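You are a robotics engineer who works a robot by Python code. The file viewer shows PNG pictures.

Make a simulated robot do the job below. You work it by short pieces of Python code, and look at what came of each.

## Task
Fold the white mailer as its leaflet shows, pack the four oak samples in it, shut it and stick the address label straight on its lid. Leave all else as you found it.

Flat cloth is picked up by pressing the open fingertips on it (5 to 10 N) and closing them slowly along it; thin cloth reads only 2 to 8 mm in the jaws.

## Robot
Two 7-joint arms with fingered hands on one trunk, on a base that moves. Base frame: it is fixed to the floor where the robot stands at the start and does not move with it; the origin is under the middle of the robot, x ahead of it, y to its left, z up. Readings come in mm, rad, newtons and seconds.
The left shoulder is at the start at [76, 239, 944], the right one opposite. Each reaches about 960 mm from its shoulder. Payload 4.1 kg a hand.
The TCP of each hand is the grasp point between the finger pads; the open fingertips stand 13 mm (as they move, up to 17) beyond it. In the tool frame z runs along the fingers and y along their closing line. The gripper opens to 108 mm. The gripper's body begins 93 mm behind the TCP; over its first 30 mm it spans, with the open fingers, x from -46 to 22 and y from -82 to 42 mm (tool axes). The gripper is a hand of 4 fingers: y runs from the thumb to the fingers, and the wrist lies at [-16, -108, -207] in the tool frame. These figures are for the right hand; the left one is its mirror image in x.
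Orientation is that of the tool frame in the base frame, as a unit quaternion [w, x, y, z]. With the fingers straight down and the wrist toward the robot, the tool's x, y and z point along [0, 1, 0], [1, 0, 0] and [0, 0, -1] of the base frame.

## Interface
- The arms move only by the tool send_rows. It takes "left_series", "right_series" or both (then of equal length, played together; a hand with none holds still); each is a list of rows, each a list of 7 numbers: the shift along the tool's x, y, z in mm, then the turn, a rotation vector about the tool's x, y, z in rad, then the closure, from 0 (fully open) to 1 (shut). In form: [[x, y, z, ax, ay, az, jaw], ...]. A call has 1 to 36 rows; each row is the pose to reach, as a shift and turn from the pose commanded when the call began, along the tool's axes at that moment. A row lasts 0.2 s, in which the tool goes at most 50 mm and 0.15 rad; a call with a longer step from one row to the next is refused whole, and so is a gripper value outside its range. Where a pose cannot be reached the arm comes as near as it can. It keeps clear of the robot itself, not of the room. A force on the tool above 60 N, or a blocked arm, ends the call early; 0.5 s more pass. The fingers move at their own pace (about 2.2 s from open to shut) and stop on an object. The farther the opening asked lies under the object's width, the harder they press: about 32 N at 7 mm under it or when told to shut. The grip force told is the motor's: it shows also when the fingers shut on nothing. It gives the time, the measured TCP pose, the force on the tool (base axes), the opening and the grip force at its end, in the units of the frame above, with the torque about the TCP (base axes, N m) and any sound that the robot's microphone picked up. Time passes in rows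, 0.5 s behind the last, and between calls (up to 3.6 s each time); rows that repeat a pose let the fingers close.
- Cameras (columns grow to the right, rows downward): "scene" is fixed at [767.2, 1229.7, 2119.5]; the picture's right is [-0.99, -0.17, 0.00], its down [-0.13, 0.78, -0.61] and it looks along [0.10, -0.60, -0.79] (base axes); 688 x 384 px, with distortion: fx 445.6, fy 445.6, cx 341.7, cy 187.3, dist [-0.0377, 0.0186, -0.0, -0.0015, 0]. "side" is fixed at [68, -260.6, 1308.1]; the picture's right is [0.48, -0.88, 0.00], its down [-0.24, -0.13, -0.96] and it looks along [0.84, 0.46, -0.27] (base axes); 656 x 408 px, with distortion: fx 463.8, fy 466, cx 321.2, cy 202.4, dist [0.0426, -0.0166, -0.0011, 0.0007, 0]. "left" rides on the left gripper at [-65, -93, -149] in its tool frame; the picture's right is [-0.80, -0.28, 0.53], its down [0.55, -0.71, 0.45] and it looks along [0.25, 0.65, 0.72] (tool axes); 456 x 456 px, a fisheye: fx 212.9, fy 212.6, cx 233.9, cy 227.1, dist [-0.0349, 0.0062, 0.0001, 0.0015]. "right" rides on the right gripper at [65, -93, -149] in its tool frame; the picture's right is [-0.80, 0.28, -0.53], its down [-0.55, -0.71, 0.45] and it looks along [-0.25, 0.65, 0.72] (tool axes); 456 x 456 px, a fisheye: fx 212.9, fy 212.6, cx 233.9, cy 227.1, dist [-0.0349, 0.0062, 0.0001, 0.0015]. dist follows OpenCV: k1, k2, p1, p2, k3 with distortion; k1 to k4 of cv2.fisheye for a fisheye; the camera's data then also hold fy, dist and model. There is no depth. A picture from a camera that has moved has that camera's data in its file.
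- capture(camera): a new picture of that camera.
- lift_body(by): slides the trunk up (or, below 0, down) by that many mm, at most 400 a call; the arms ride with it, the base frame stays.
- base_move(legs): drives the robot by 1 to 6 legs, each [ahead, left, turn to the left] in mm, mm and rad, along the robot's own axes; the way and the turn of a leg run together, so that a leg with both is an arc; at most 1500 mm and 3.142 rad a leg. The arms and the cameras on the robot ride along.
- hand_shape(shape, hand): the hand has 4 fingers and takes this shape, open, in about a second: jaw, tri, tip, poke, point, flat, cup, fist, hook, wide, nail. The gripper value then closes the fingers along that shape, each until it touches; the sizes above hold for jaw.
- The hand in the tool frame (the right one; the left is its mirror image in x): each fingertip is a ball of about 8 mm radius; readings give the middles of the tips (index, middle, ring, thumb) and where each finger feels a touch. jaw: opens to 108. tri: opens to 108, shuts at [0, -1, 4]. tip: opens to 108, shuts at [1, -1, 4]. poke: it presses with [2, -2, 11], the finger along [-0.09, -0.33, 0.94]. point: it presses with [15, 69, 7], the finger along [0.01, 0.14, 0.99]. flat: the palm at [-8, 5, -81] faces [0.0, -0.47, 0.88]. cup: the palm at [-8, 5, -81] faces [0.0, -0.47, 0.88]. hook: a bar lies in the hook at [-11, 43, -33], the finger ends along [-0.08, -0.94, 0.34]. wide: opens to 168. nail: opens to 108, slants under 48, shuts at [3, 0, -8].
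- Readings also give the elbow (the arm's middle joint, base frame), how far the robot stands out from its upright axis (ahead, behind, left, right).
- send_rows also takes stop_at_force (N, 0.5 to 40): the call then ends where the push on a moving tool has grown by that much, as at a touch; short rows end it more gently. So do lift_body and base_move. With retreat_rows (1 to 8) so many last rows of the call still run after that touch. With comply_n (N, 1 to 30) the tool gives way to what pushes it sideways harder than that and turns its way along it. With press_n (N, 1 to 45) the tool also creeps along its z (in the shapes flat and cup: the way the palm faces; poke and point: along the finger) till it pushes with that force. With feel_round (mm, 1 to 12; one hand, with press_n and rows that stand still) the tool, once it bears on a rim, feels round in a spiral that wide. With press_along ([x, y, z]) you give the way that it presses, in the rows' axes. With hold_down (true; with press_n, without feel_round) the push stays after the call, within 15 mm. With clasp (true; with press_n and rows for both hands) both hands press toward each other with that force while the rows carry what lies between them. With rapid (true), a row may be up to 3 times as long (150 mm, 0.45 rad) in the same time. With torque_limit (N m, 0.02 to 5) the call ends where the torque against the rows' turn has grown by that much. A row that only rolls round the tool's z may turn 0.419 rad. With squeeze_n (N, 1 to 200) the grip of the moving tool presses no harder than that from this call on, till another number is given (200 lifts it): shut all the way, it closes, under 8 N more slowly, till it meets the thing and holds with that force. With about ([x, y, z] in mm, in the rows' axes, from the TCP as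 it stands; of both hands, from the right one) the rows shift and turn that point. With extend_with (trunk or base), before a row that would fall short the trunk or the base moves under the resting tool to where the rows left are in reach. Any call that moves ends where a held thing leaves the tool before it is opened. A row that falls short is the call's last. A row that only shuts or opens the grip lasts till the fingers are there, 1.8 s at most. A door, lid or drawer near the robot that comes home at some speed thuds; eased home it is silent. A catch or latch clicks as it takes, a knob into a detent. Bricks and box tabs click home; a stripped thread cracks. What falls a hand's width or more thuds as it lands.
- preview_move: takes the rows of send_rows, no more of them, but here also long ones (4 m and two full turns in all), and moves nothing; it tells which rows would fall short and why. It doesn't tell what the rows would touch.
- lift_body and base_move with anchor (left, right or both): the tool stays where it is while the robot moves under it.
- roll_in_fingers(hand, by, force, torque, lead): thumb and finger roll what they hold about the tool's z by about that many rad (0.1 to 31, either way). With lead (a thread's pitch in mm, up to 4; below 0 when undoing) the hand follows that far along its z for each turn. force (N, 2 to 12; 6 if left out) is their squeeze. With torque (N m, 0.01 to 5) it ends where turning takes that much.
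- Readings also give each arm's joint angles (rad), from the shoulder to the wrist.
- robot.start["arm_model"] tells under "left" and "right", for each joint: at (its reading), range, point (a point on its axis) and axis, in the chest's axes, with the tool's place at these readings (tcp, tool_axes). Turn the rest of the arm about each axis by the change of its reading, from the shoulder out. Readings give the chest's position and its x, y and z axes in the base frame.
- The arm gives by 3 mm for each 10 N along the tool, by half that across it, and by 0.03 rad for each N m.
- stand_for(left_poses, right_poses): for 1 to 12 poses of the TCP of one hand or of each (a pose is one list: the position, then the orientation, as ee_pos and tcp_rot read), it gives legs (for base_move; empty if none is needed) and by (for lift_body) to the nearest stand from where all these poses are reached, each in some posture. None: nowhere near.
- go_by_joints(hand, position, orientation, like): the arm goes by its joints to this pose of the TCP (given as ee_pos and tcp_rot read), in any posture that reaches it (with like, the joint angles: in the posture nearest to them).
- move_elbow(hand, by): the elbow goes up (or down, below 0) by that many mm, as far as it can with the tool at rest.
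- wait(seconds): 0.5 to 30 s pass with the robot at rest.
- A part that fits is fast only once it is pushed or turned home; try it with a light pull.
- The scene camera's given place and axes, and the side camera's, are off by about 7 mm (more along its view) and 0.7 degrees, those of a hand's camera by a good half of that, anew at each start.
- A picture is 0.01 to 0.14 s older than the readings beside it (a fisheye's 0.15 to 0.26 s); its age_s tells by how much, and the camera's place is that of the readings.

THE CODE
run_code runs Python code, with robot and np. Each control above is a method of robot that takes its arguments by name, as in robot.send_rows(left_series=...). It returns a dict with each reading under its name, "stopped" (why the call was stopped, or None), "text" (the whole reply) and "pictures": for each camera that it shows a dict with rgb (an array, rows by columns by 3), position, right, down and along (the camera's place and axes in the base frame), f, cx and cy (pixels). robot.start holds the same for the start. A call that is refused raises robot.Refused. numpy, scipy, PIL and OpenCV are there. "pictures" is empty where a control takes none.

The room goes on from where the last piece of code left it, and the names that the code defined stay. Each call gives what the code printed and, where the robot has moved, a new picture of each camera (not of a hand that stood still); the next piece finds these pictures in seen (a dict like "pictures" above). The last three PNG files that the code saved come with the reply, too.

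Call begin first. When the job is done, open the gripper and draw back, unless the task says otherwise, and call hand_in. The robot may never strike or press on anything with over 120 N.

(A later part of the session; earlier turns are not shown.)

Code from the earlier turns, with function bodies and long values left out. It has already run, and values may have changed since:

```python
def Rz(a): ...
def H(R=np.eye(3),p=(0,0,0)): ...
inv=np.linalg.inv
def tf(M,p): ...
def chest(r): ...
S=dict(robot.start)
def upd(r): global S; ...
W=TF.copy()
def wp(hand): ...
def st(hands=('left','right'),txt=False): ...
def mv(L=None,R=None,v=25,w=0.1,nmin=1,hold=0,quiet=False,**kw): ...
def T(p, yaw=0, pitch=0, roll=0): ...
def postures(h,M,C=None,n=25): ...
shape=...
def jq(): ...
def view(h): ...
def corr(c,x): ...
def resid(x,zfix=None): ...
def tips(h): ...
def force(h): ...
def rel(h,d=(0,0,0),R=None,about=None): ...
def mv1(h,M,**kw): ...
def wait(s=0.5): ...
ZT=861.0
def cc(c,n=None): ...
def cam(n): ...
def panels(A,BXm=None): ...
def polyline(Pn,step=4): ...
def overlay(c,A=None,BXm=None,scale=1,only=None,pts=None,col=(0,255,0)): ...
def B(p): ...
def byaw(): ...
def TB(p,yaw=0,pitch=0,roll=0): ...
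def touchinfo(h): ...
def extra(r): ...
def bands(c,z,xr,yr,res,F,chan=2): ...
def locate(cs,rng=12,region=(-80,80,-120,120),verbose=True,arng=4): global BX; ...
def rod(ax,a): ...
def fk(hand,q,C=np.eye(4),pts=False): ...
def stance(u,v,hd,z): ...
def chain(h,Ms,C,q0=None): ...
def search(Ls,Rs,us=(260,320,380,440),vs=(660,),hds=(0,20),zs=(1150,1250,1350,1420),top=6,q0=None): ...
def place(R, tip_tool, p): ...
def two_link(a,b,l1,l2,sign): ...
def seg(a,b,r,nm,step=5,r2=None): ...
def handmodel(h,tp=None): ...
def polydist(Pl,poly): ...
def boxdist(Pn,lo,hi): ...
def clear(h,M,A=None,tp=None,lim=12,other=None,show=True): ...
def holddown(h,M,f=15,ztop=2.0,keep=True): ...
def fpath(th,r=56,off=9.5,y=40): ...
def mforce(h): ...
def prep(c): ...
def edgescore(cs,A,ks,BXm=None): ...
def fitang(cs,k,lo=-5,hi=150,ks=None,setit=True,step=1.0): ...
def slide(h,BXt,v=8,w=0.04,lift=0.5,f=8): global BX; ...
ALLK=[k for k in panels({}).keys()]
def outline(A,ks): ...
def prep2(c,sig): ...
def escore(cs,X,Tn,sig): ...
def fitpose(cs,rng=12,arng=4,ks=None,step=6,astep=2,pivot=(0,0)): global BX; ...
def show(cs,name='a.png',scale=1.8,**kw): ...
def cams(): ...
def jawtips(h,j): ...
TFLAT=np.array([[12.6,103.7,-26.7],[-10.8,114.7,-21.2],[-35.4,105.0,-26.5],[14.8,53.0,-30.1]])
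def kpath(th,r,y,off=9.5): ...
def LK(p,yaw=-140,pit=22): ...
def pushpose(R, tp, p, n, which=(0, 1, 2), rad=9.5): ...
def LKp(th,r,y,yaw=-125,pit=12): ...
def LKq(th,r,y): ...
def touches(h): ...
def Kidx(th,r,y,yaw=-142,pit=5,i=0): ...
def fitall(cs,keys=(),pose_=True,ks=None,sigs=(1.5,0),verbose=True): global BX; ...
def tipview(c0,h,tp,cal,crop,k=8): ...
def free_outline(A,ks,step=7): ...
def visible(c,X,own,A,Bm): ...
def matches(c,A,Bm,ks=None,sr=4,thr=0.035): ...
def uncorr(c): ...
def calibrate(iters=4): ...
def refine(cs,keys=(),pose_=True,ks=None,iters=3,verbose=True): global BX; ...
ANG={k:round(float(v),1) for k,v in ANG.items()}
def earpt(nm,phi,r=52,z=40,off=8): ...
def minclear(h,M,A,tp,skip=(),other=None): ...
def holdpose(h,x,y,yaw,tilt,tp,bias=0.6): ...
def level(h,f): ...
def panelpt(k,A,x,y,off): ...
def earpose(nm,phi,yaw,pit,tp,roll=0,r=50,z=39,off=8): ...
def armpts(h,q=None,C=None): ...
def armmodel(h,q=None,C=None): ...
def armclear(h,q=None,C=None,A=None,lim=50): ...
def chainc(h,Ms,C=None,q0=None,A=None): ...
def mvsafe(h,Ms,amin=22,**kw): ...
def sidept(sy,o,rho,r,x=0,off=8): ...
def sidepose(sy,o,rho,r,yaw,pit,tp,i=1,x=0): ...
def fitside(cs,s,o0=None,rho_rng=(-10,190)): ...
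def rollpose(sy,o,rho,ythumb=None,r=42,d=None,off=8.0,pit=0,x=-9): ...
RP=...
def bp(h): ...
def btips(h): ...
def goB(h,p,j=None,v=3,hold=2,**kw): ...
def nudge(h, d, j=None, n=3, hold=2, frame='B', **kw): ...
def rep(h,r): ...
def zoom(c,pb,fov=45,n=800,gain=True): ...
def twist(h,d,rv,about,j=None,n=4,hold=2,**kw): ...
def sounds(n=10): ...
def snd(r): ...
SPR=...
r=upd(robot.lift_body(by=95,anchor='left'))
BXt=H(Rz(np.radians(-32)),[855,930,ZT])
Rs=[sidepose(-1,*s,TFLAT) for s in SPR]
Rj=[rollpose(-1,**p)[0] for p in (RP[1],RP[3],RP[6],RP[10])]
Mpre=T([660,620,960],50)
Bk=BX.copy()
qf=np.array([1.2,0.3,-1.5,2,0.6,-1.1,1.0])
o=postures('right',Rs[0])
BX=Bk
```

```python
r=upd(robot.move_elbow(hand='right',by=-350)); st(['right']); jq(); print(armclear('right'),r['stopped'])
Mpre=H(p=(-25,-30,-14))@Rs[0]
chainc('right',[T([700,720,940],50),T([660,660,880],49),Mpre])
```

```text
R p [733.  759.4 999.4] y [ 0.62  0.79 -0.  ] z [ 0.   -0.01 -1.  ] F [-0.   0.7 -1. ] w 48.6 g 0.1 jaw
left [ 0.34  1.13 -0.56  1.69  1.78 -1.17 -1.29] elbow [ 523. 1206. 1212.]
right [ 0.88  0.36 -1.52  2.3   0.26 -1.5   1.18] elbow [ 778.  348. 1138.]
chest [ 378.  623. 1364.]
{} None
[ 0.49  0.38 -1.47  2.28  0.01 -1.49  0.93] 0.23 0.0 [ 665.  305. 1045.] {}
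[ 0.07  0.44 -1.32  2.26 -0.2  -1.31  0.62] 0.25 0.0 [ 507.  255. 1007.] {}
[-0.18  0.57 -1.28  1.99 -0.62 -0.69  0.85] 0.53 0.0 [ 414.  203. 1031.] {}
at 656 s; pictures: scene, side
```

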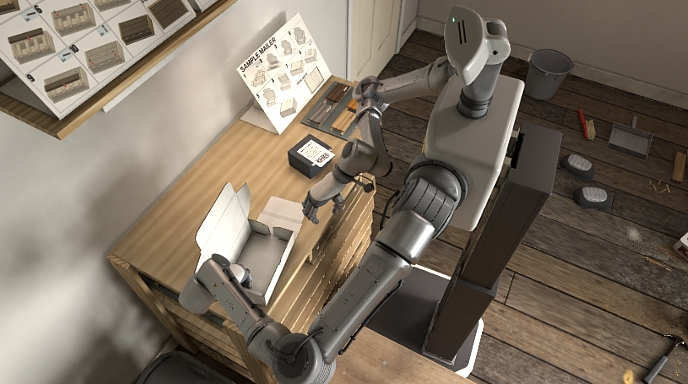

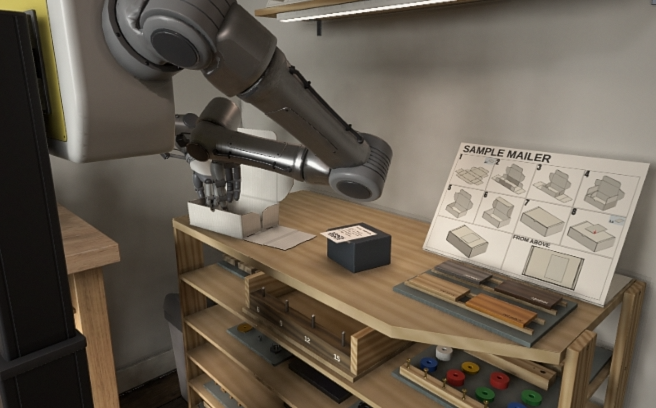

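```python
ok=mvsafe('right',[T([700,720,940],50),T([660,660,880],49),Mpre],v=20); jq()
if ok:
    shape('right','flat')
    slide('left',BXt,v=6,w=0.03,lift=0.5,f=8)
    st(); cs=cams(); refine(cs); show(cs)
```

```text
R p [626.3 631.  796.9] y [0.65 0.73 0.21] z [ 0.14  0.16 -0.98] F [-0.9 -1.  -0.5] w 48.6 g 0.1 jaw
  arm {} []
left [ 0.34  1.13 -0.56  1.69  1.78 -1.17 -1.29] elbow [ 524. 1201. 1211.]
right [ 0.33  0.66 -1.83  1.97 -0.76 -0.97  1.48] elbow [ 596.  191. 1059.]
chest [ 378.  621. 1364.]
L p [ 907.9 1029.   904.6] y [-0.53 -0.85  0.02] z [-0.01 -0.02 -1.  ] F [ 0.5 -0.7 -0.4] w 6.3 g 12.2 jaw
   left_touch : [[-9.8, 5.1, 3.4], [9.3, 1.9, 3.9], None, [0.2, -6.8, 2.4]]
  off target left 2.6 0.006
BX [854.102 929.107] -31.736443986986057
L p [ 907.9 1029.   904.6] y [-0.53 -0.85  0.02] z [-0.01 -0.02 -1.  ] F [ 0.5 -0.7 -0.4] w 6.3 g 12.2 jaw
R p [626.7 631.  797.9] y [0.65 0.73 0.21] z [ 0.14  0.16 -0.98] F [ 0.2 -1.   0.2] w 0.0 g 0.1 flat
refine med 1.04 [114, 26, 141, 150] BX [865. 922.] -29.32 {}
at 667 s; pictures: scene, right, left, side, a.png
```

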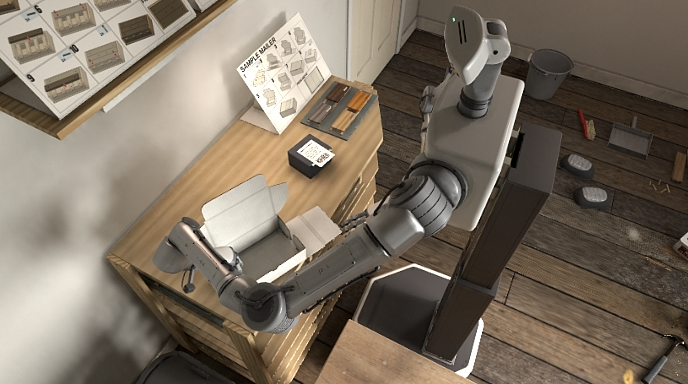

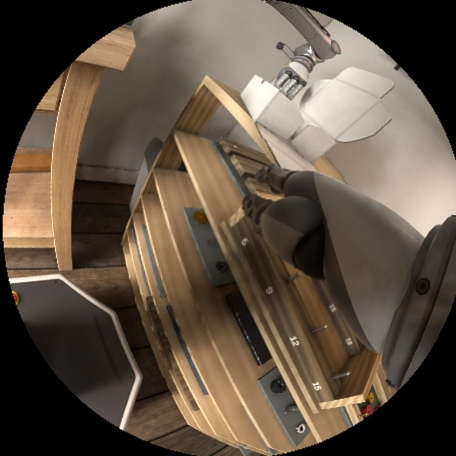

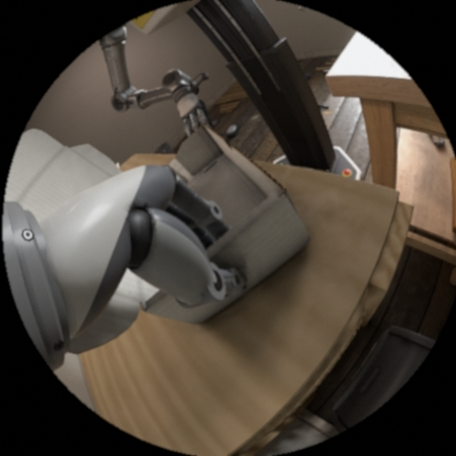

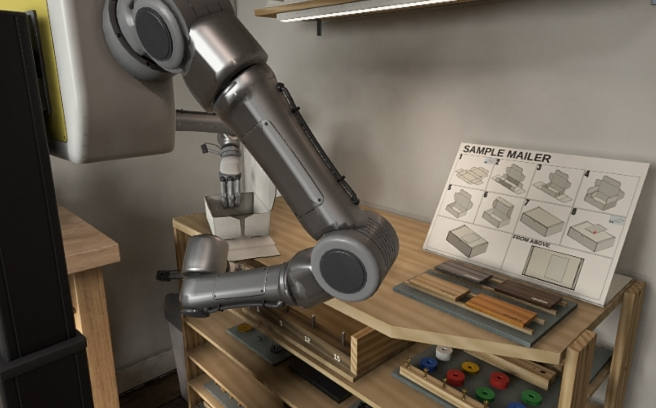

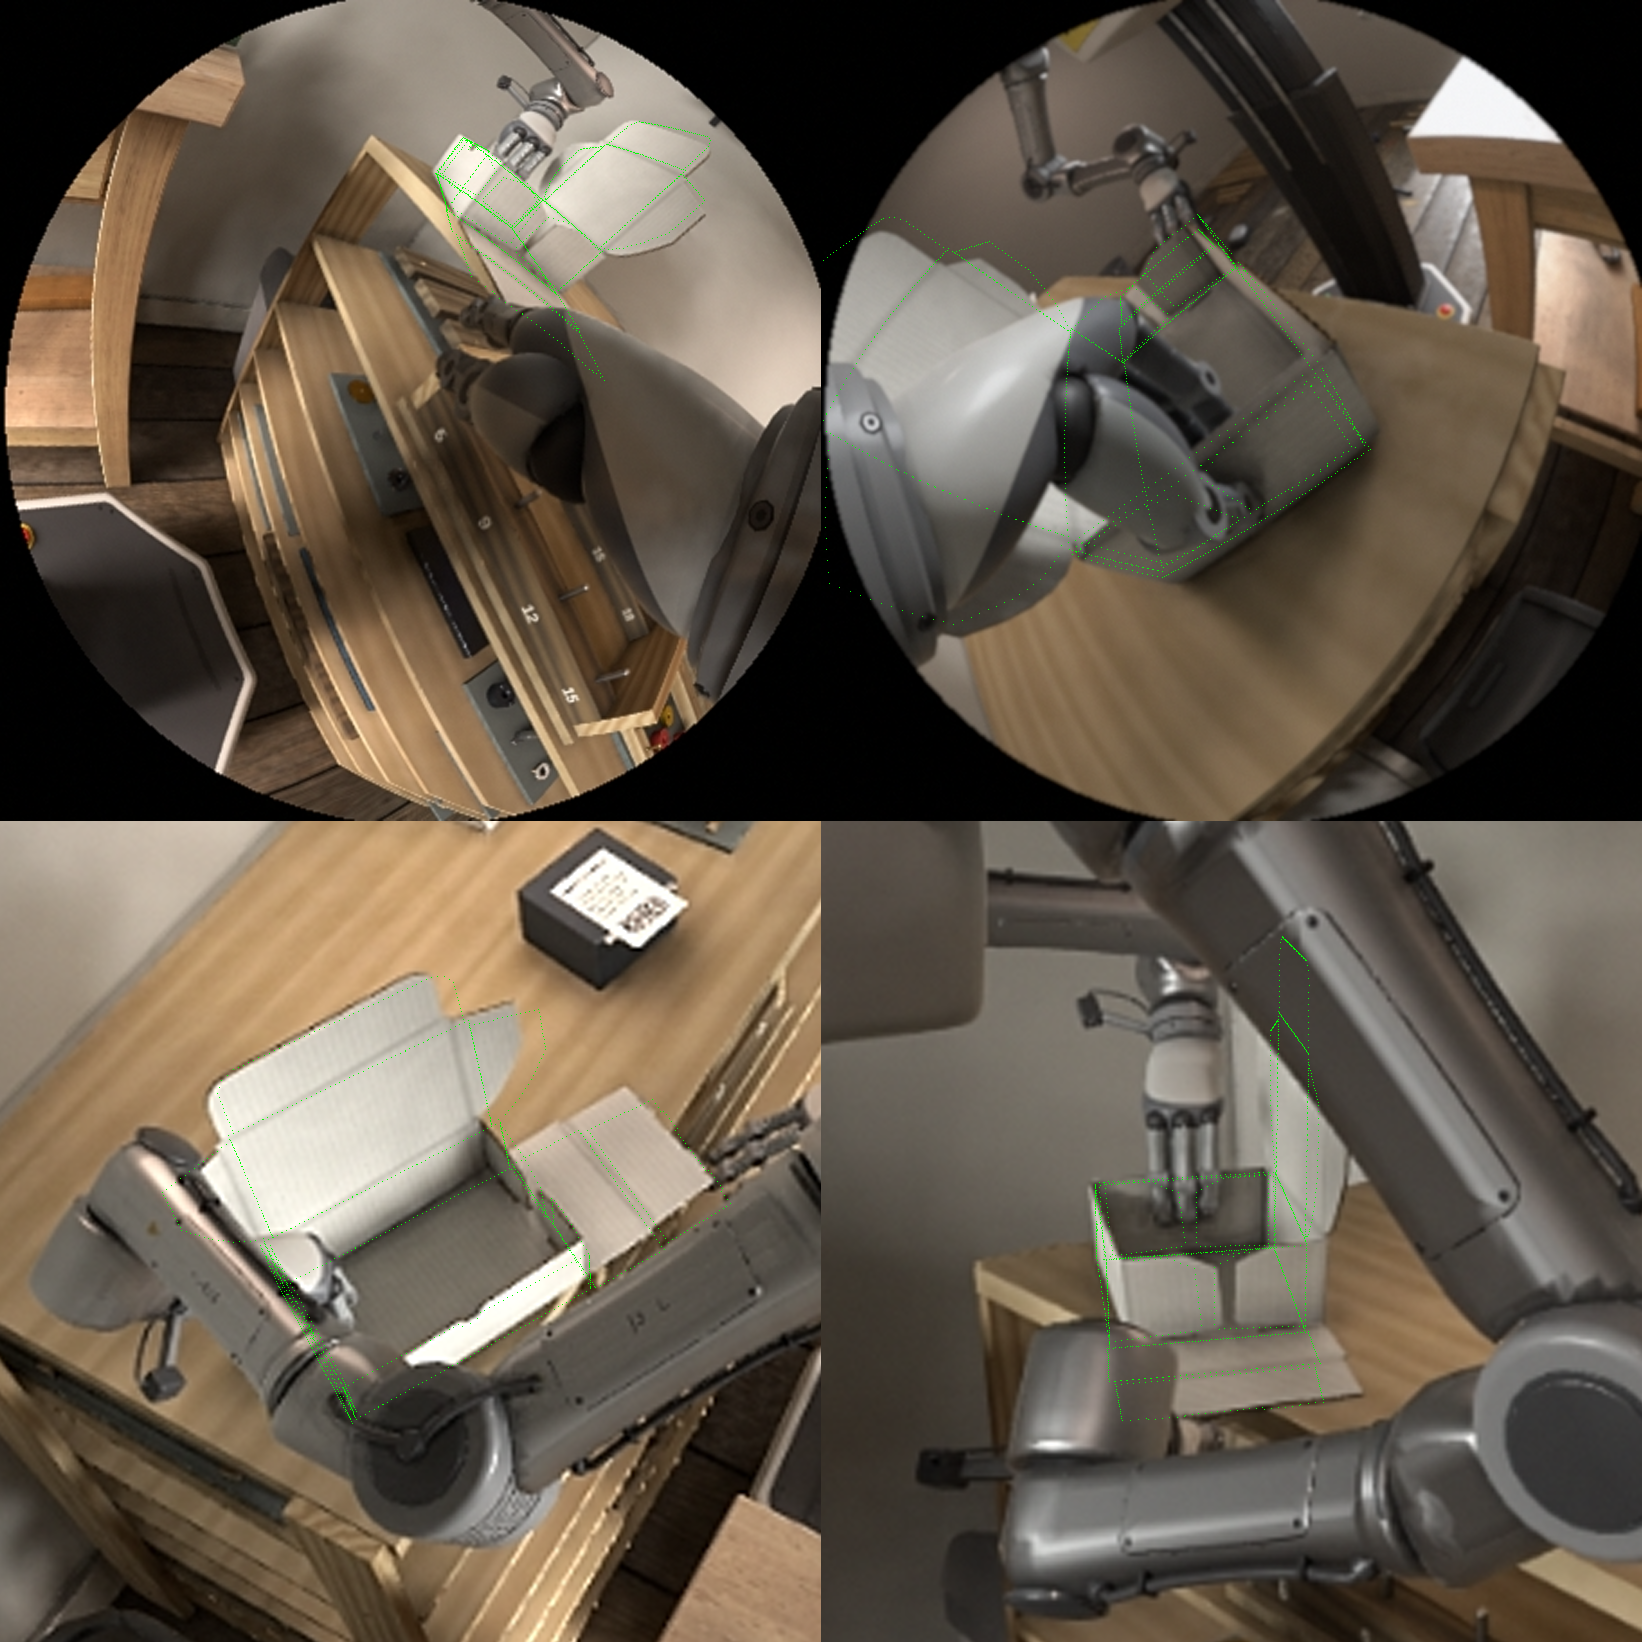

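```python
def gfit(cs,du=(-24,25,6),dy=(-12,12.1,2),ks=None):
    global BX
    X,Tn=outline(ANG,ks or ALLK); best=[]
    for a in np.arange(*dy):
        for x in np.arange(*du):
            for y in np.arange(*du):
                Bm=BX@H(Rz(np.radians(a)),(x,y,0)); M=W@Bm
                best.append((escore(cs,tf(M,X[::2]),tf(M,Tn[::2]),2.0),x,y,a))
    best.sort(reverse=True); print([np.round(b,2).tolist() for b in best[:4]])
    _,x,y,a=best[0]; BX=BX@H(Rz(np.radians(a)),(x,y,0))
gfit(cs); refine(cs); show(cs)
```

```text
[[1.26, 6.0, 6.0, 4.0], [1.23, 0.0, 6.0, 6.0], [1.23, 0.0, 6.0, 4.0], [1.22, 0.0, 0.0, 6.0]]
refine med 0.56 [161, 89, 204, 173] BX [868.9 923.1] -23.9 {}
at 667 s; pictures: a.png
```

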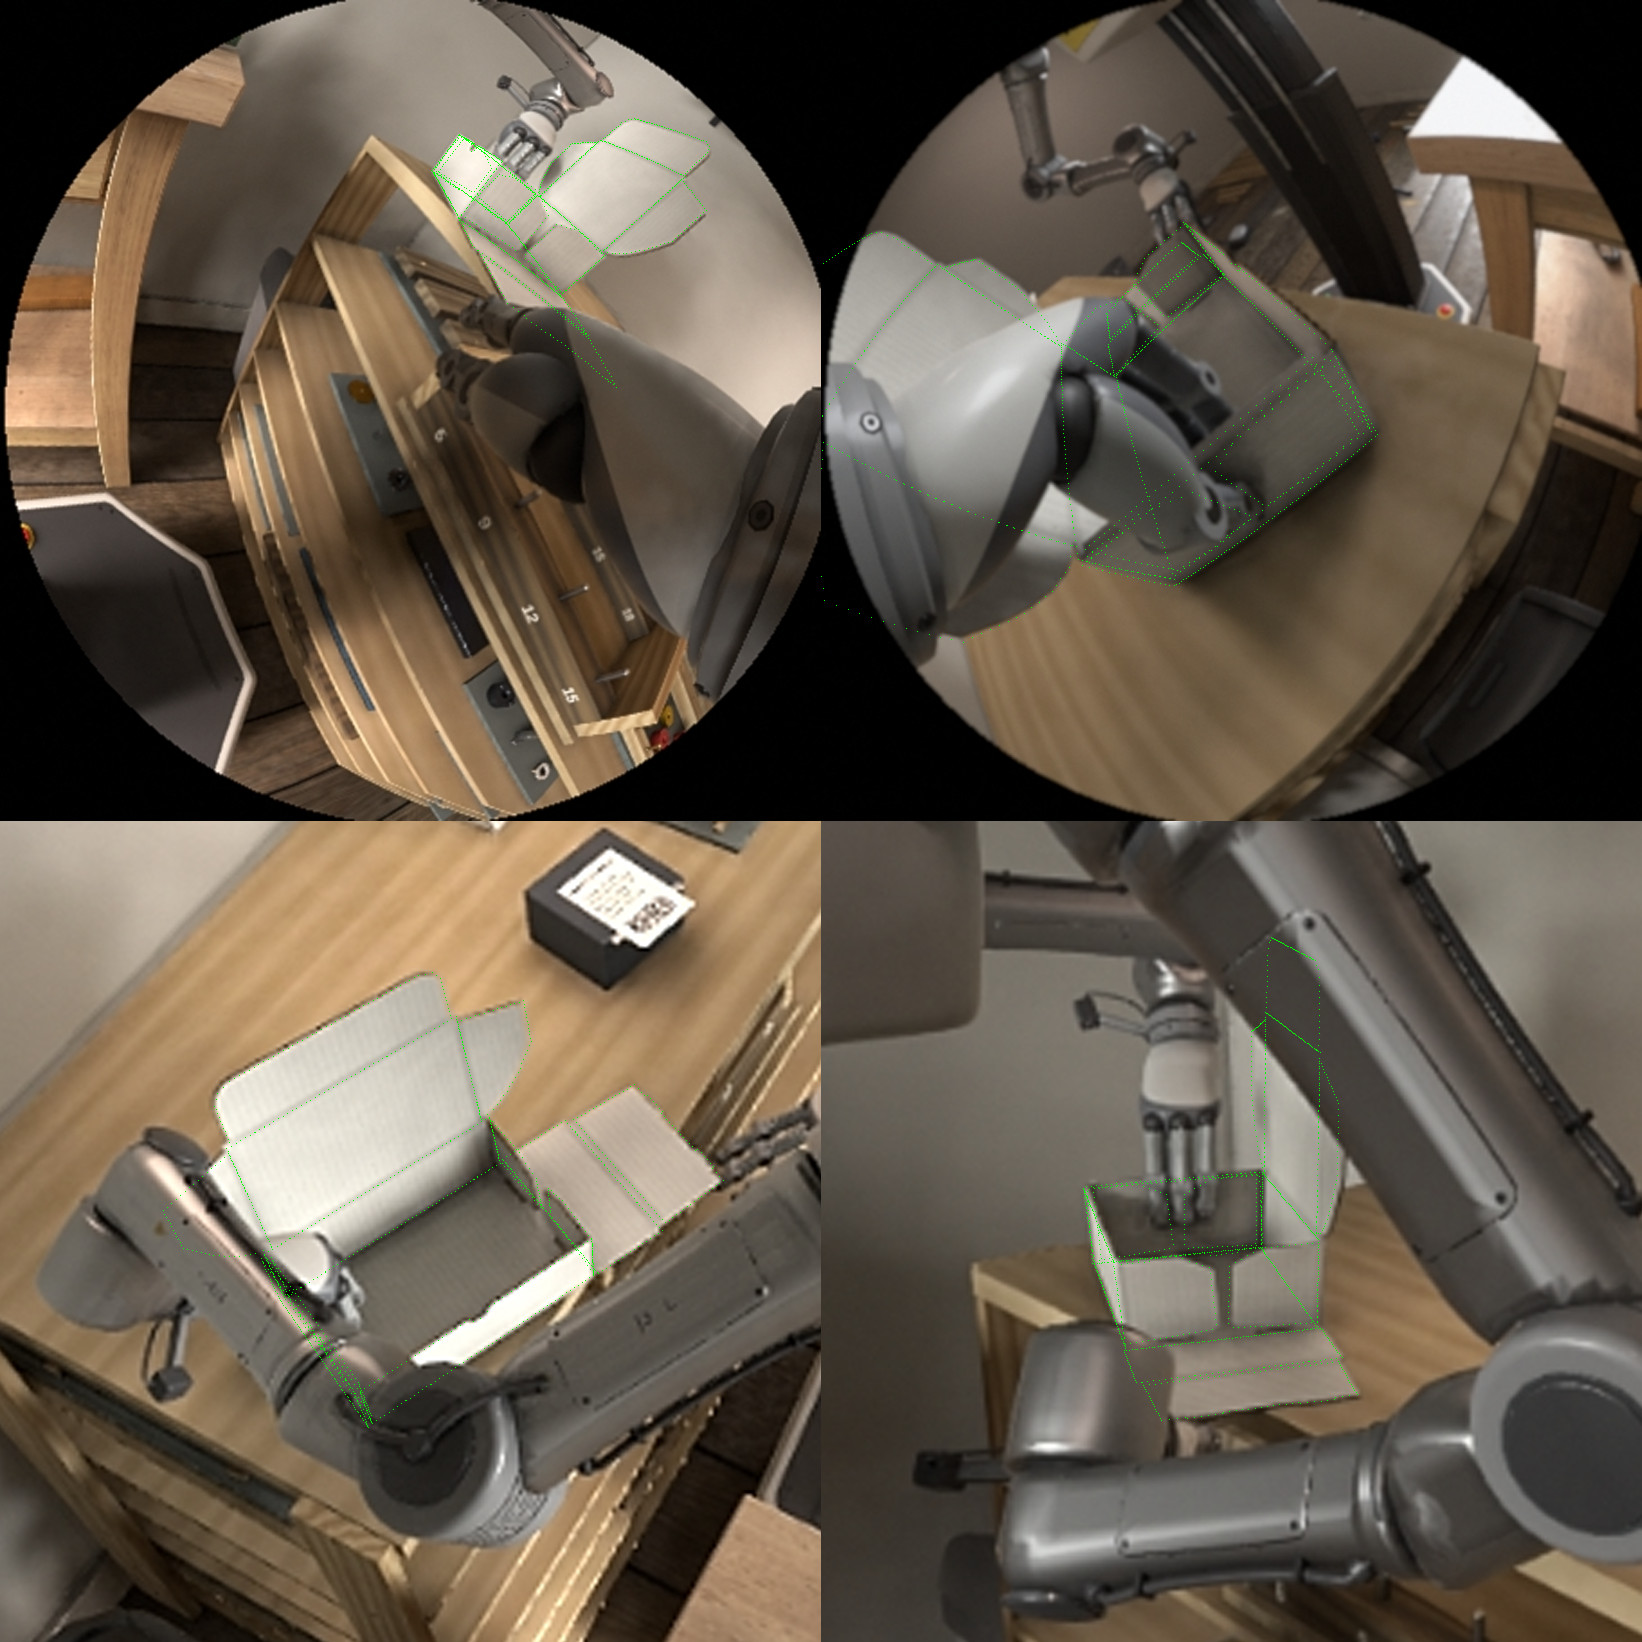

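```python
print(tips('right').round(0))
slide('left',H(Rz(np.radians(-32)),[850,928,ZT]),v=4,w=0.02,lift=0.0,f=8)
r=nudge('left',[0,0,-1],0.62,n=2,hold=4); snd(r)
cs=cams(); gfit(cs,du=(-12,13,6),dy=(-6,6.1,2)); refine(cs); show(cs)
```

```text
[[681. 711. 846.]
 [707. 703. 842.]
 [717. 681. 845.]
 [647. 675. 838.]]
L p [ 903.  1026.5  903.2] y [-0.64 -0.77  0.02] z [-0.01 -0.01 -1.  ] F [0.7 0.1 0.3] w 6.2 g 12.1 jaw
   left_touch : [[-10.2, 5.6, 3.9], [8.4, 2.3, 3.7], None, [0.4, -5.6, 2.5]]
BX [849.675 927.366] -32.049164364275214
L [ -7.7 112.8  42.1] w 40.1 F [ 0.9 -0.1  0.3] stop None touch []
[[1.2, 0.0, 6.0, 0.0], [1.19, 0.0, 0.0, 0.0], [1.19, 0.0, 0.0, 2.0], [1.17, 6.0, 6.0, 0.0]]
refine med 0.61 [170, 86, 175, 150] BX [850.9 928. ] -31.18 {}
at 673 s; pictures: scene, left, side, a.png
```

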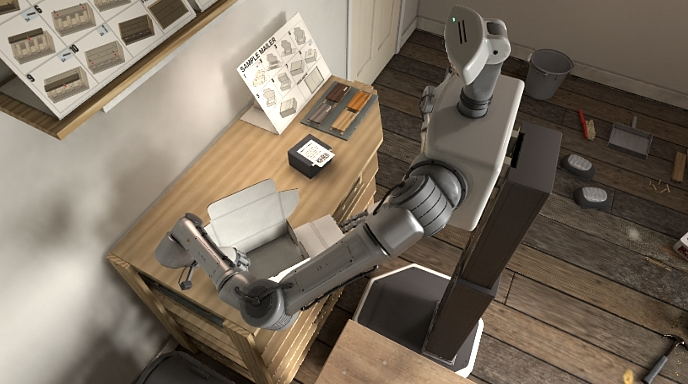

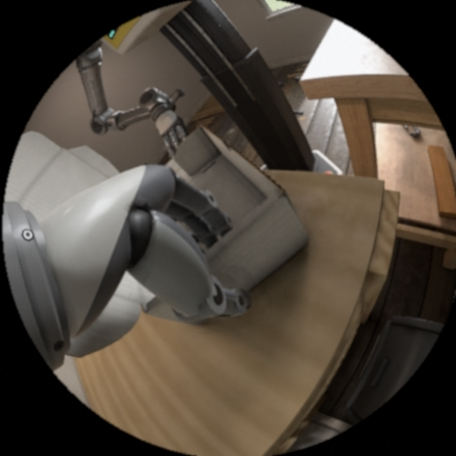

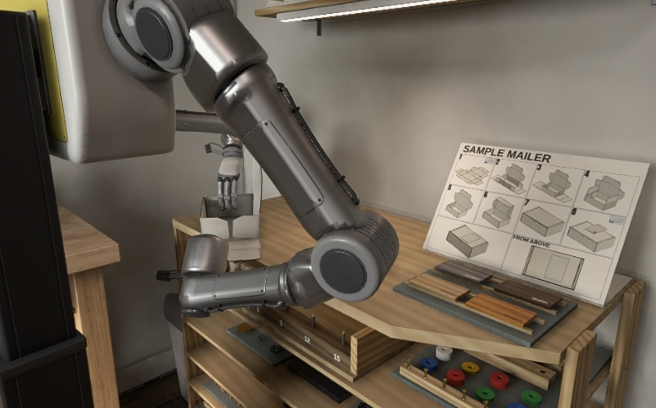

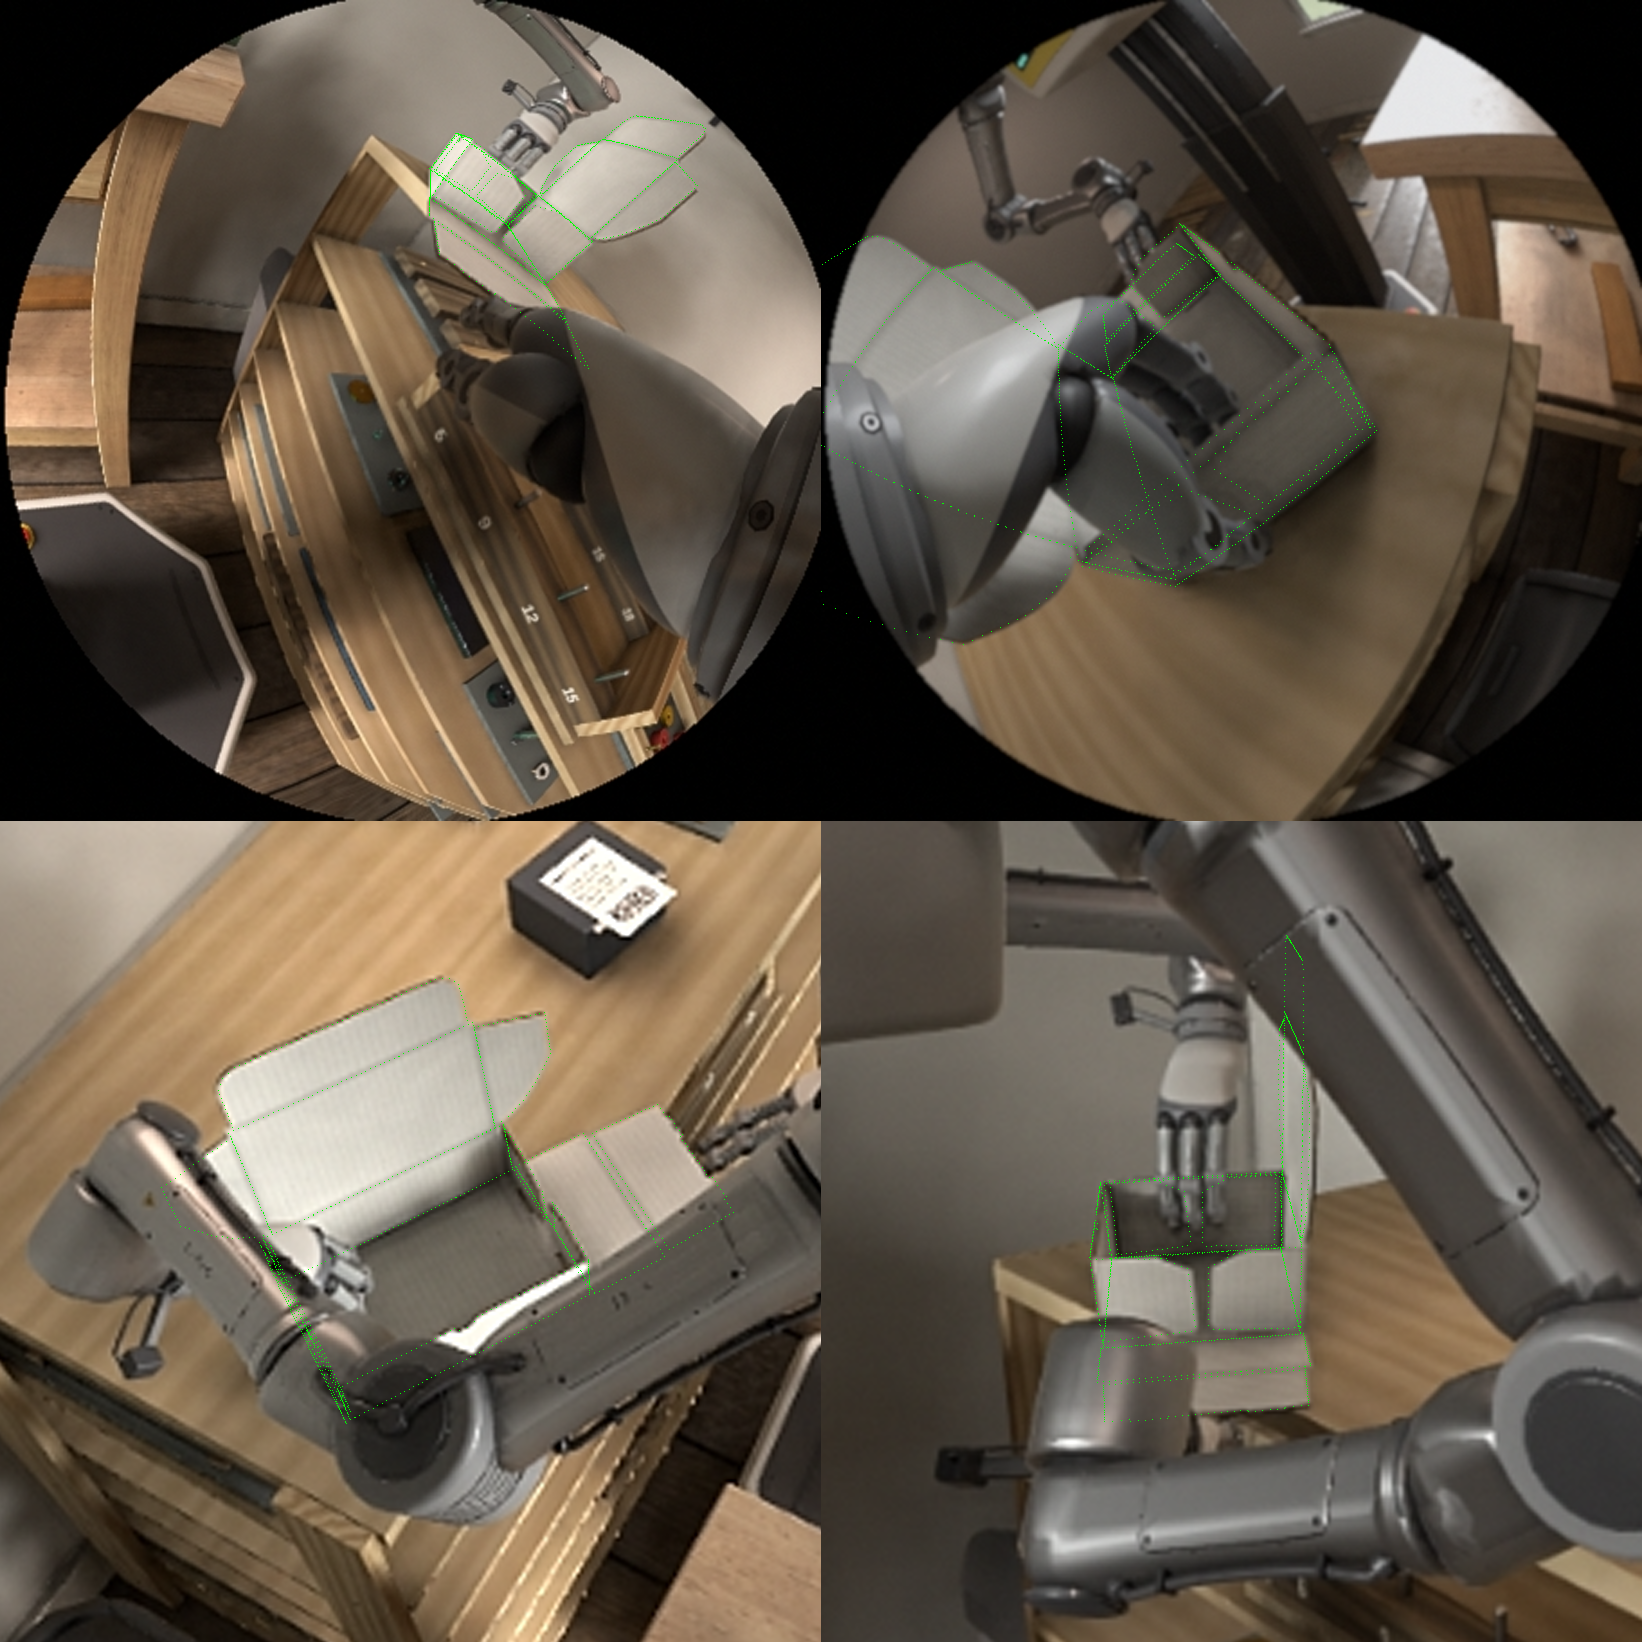

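```python
tpL=jawtips('left',0.55)
Lh=holdpose('left',-8,40,-58,0,tpL)
Lup=H(p=(0,0,75))@wp('left'); Lup2=H(p=(0,0,100))@Lh
for M in (Lup,Lup2,Lh): clear('left',M,None,tpL,lim=25)
chainc('left',[Lup,Lup2,Lh])
```

```text
l {}
l {}
l {'ring-base': 5.9, 'thumb-base': 0.9, 'idx-base': 0.4, 'mid-base': 1.7, 'thumb-eFL': 19.6, 'thumb-oL': 23.6, 'thumb-sL': 16.9, 'thumb-iL': 16.6, 'ring-table': 8.0, 'thumb-table': 3.0, 'idx-table': 2.5, 'mid-table': 3.8}
[ 0.93  1.08 -1.07  1.44  2.03 -1.56 -1.89] 0.44 0.0 [ 667. 1166. 1291.] {}
[ 0.54  1.19 -0.73  1.9   1.82 -1.12 -1.08] 0.62 0.0 [ 568. 1207. 1251.] {}
[ 0.45  1.02 -0.74  1.72  1.69 -1.1  -1.21] 0.8 0.0 [ 566. 1177. 1185.] {}
at 673 s; pictures: none, as the robot has not moved
```

```python
ok=mvsafe('left',[Lup,(Lup2,0.55)],v=20)
if ok:
    wait(1.0); holddown('left',Lh,18); print(touches('left'),force('left')); level('left',18)
    print(btips('right').tolist())
```

```text
L p [866.1 964.6 974.2] y [ 0.01 -1.    0.03] z [-0.01 -0.03 -1.  ] F [0.1 0.3 0. ] w 47.8 g 0.1 jaw
  arm {} []
L p [865.  966.4 875.9] y [ 0.02 -1.    0.01] z [ 0.   -0.01 -1.  ] F [-3.5 -0.1 18. ] w 49.6 g 0.1 jaw
   left_mean force : [-2.13, 1.05, 14.75]
   left_still pressing with : 18
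   left_touch : [None, None, None, [-1.1, -35.7, 11.1]]
   right_mean force : [0.0, -0.08, -0.05]
[None, None, None, array([-27.6,  69.7,   3.5])] [-3.543 -0.1   18.   ]
level [array([-0.9,  3.7,  2.1]), None, None, array([-27.4,  69. ,   2.2])] [-2.8 -1.3 18.8]
[[-33.5, -275.9, -14.2], [-8.0, -269.0, -18.4], [12.4, -283.2, -15.3], [-44.4, -323.8, -22.6]]
at 684 s; pictures: scene, left, side
```

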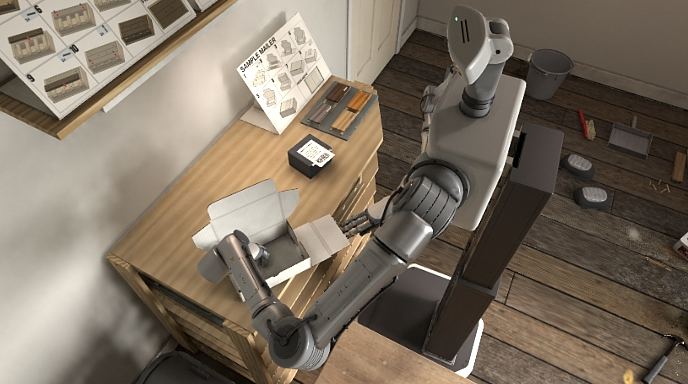

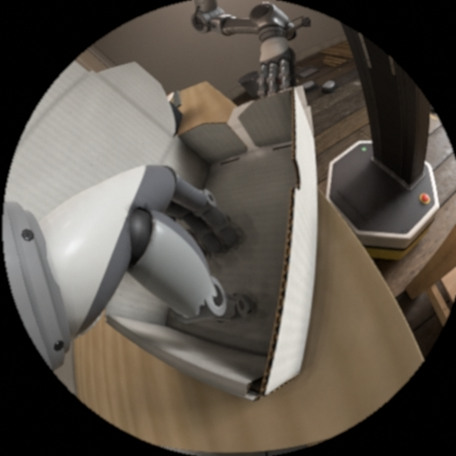

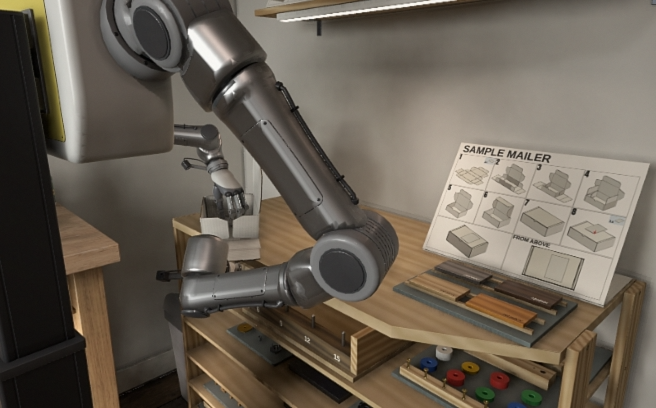

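```python
cs=cams(); refine(cs)
tpR=np.array(S['right_fingertips']); print(tpR)
Rs=[sidepose(-1,*s,TFLAT) for s in SPR]
r=mv(R=[H(p=(0,0,-15))@Rs[0]],v=6,stop_at_force=6); print(touches('right'))
if not r['stopped']:
    r=mv(R=Rs[:3],v=6,stop_at_force=8); print(touches('right'), armclear('right'))
cs=cams(); fitside(cs,'R') if False else None
ANG.update(oR=30,sR=14,iR=14); show(cs)
```

```text
refine med 0.44 [180, 126, 217, 150] BX [851.4 927.9] -31.35 {}
[[ 11.9 103.9 -27.4]
 [-12.  114.2 -21. ]
 [-34.6 104.8 -26.2]
 [ 14.   54.1 -29.4]]
R p [652.3 656.  793.3] y [0.65 0.73 0.21] z [ 0.14  0.16 -0.98] F [ 0.3 -0.2  0.1] w 0.0 g 0.0 flat
   left_still pressing with : 18
   left_touch : [[-12.7, 32.6, 13.4], [14.9, 31.9, 12.9], None, [-0.7, -37.2, 13.0]]
[]
R p [661.3 672.5 891.8] y [0.65 0.74 0.17] z [ 0.12  0.13 -0.99] F [ 0.2 -0.4 -1.6] w 0.0 g 0.1 flat
   left_still pressing with : 18
   left_touch : [None, [11.7, 31.3, 13.6], None, [-1.5, -35.9, 12.5]]
   right_touch : [None, [-6.8, 122.9, -20.2], None, None]
[None, array([  -2.6, -202.4,   71.9]), None, None] {}
at 691 s; pictures: scene, right, side, a.png
```

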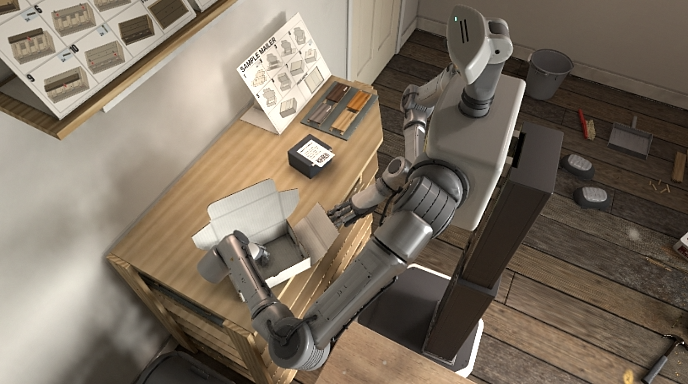

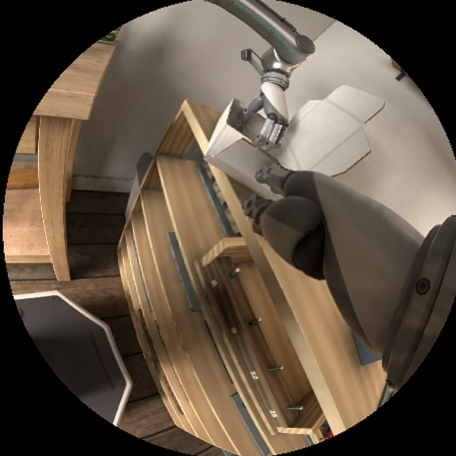

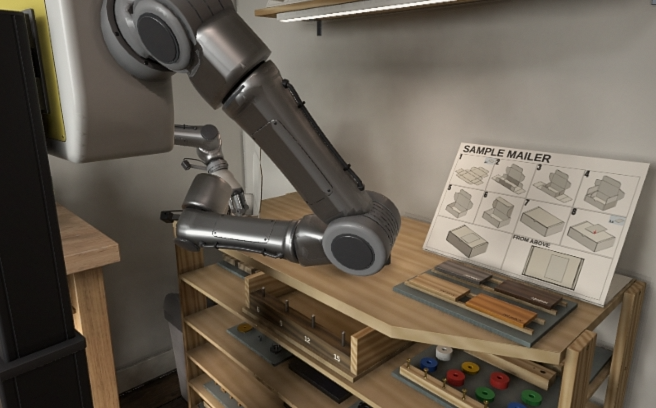

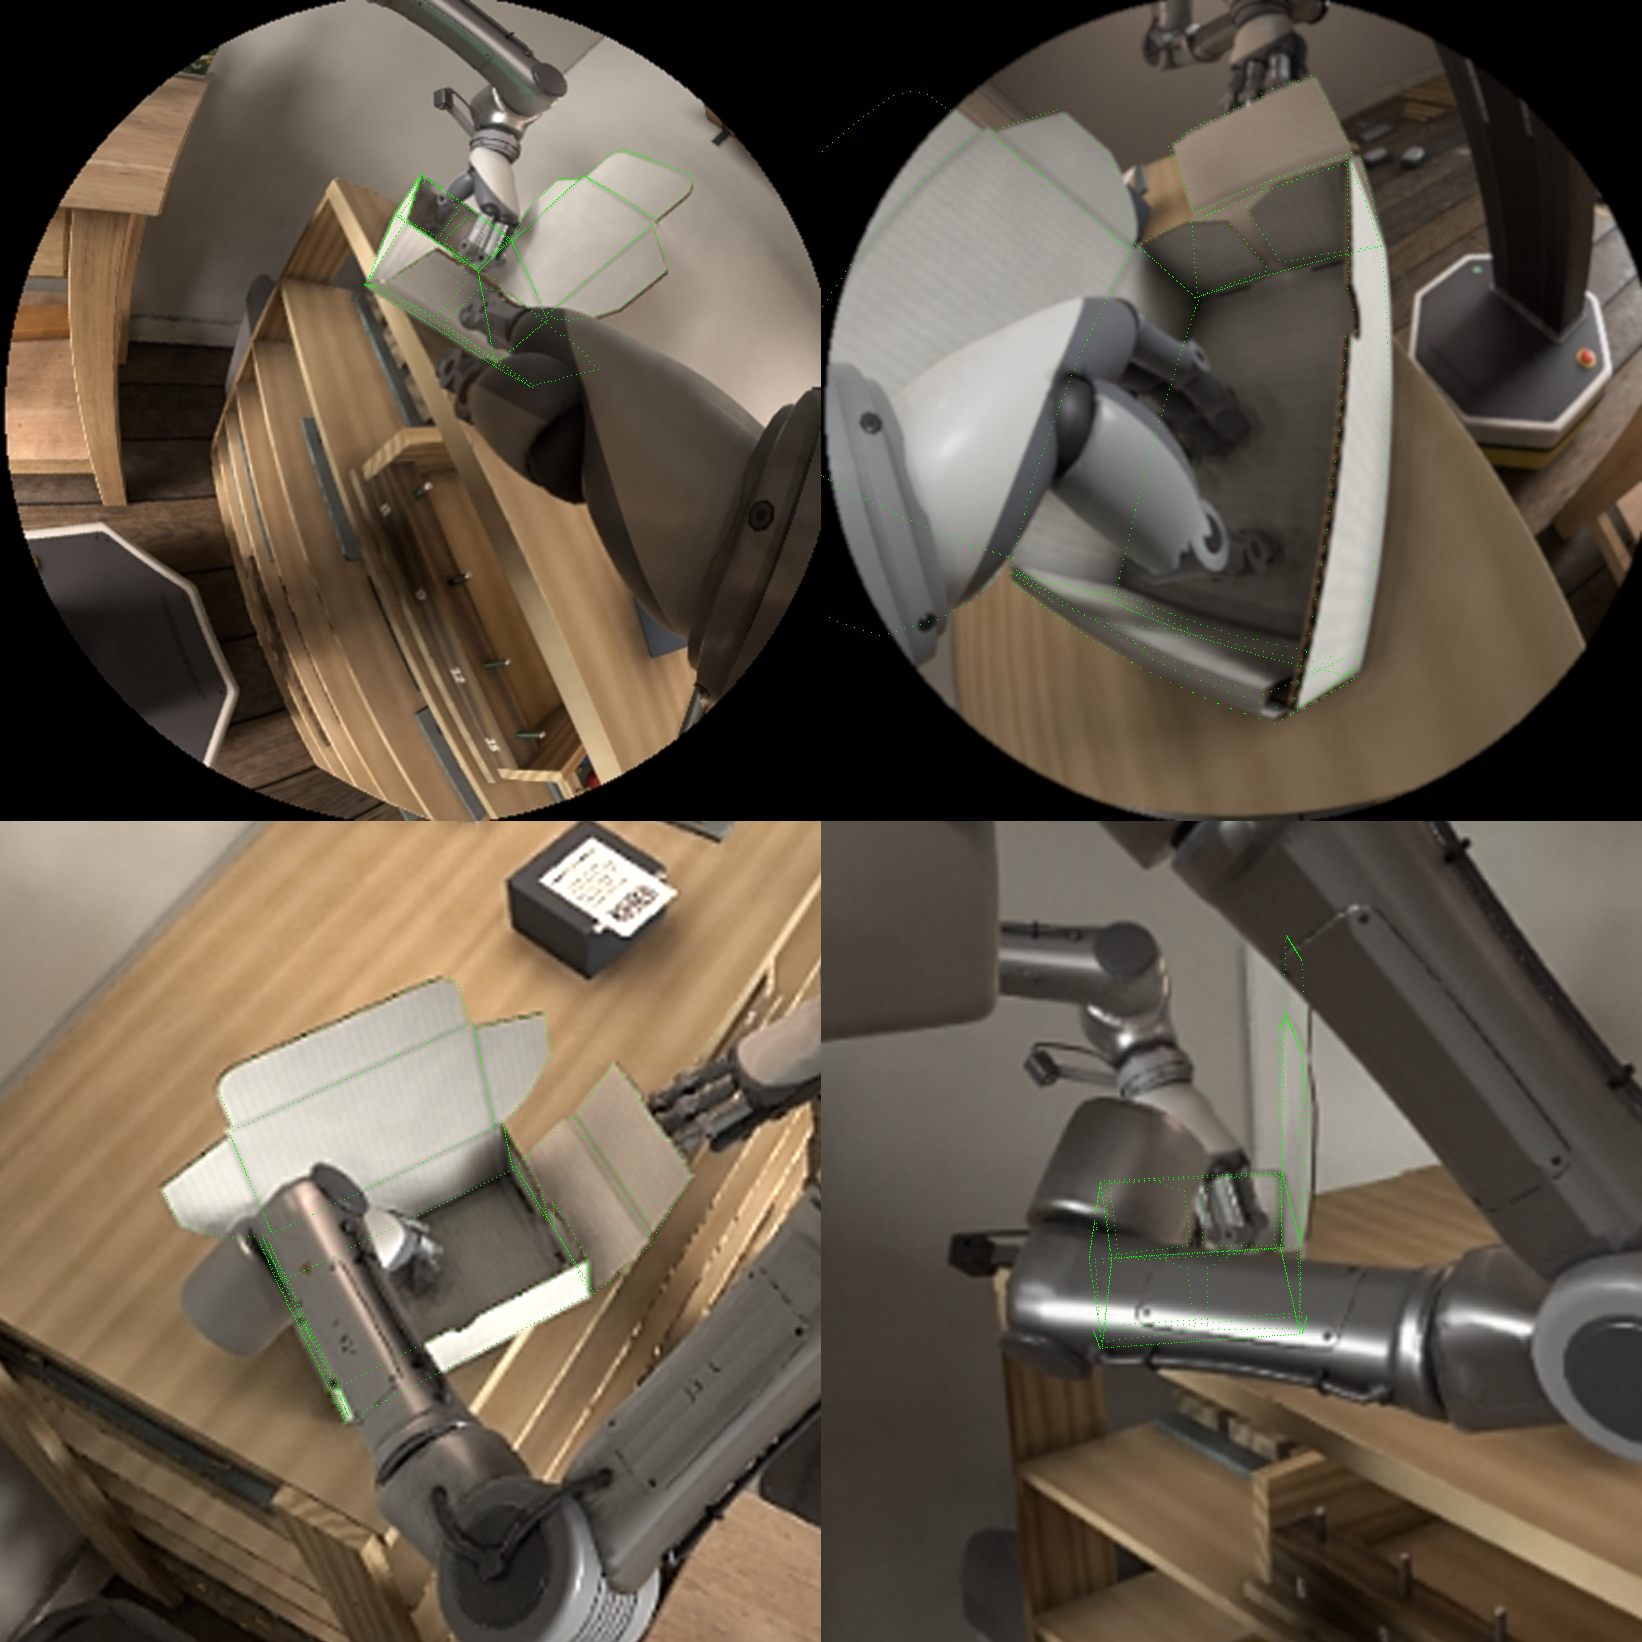

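```python
r=mv(R=Rs[3:6],v=6,stop_at_force=8); print(touches('right'), armclear('right')); jq()
if not r['stopped']:
    r=mv(R=Rs[6:8],v=6,stop_at_force=8); print(touches('right'), armclear('right'))
cs=cams(); fitside(cs,'R',rho_rng=(20,130)); show(cs)
```

```text
R p [727.2 761.6 959. ] y [0.58 0.82 0.  ] z [-0.    0.01 -1.  ] F [-1.1 -1.7  0.9] w 0.0 g 0.1 flat
   left_still pressing with : 18
   left_touch : [[-12.3, 36.5, 12.9], [14.3, 29.2, 13.2], None, [0.5, -40.3, 13.5]]
   right_touch : [None, [-6.0, 127.3, -26.5], None, None]
  off target right 2.6 0.006
[None, array([ -4.6, -80.1, 125. ]), None, None] {}
left [ 0.42  0.99 -0.68  1.73  1.62 -1.14 -1.18] elbow [ 563. 1171. 1176.]
right [ 0.83  0.37 -1.59  2.21  0.19 -1.37  1.15] elbow [ 767.  335. 1126.]
chest [ 377.  621. 1367.]
R p [740.5 784.9 942.4] y [ 0.57  0.8  -0.17] z [-0.1  -0.14 -0.98] F [ 0.1 -1.1  2.9] w 0.0 g 0.1 flat
   left_still pressing with : 18
   left_touch : [[-13.7, 30.0, 12.0], [12.8, 30.8, 12.9], None, [-1.1, -34.3, 12.8]]
   right_touch : [None, [-12.5, 113.0, -10.5], None, None]
[None, array([  0.5, -67.9,  72. ]), None, None] {}
side R [(1.82, 91.0, 92.0), (1.71, 91.0, 95.0), (1.69, 91.0, 89.0)]
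at 700 s; pictures: scene, right, left, side, a.png
```

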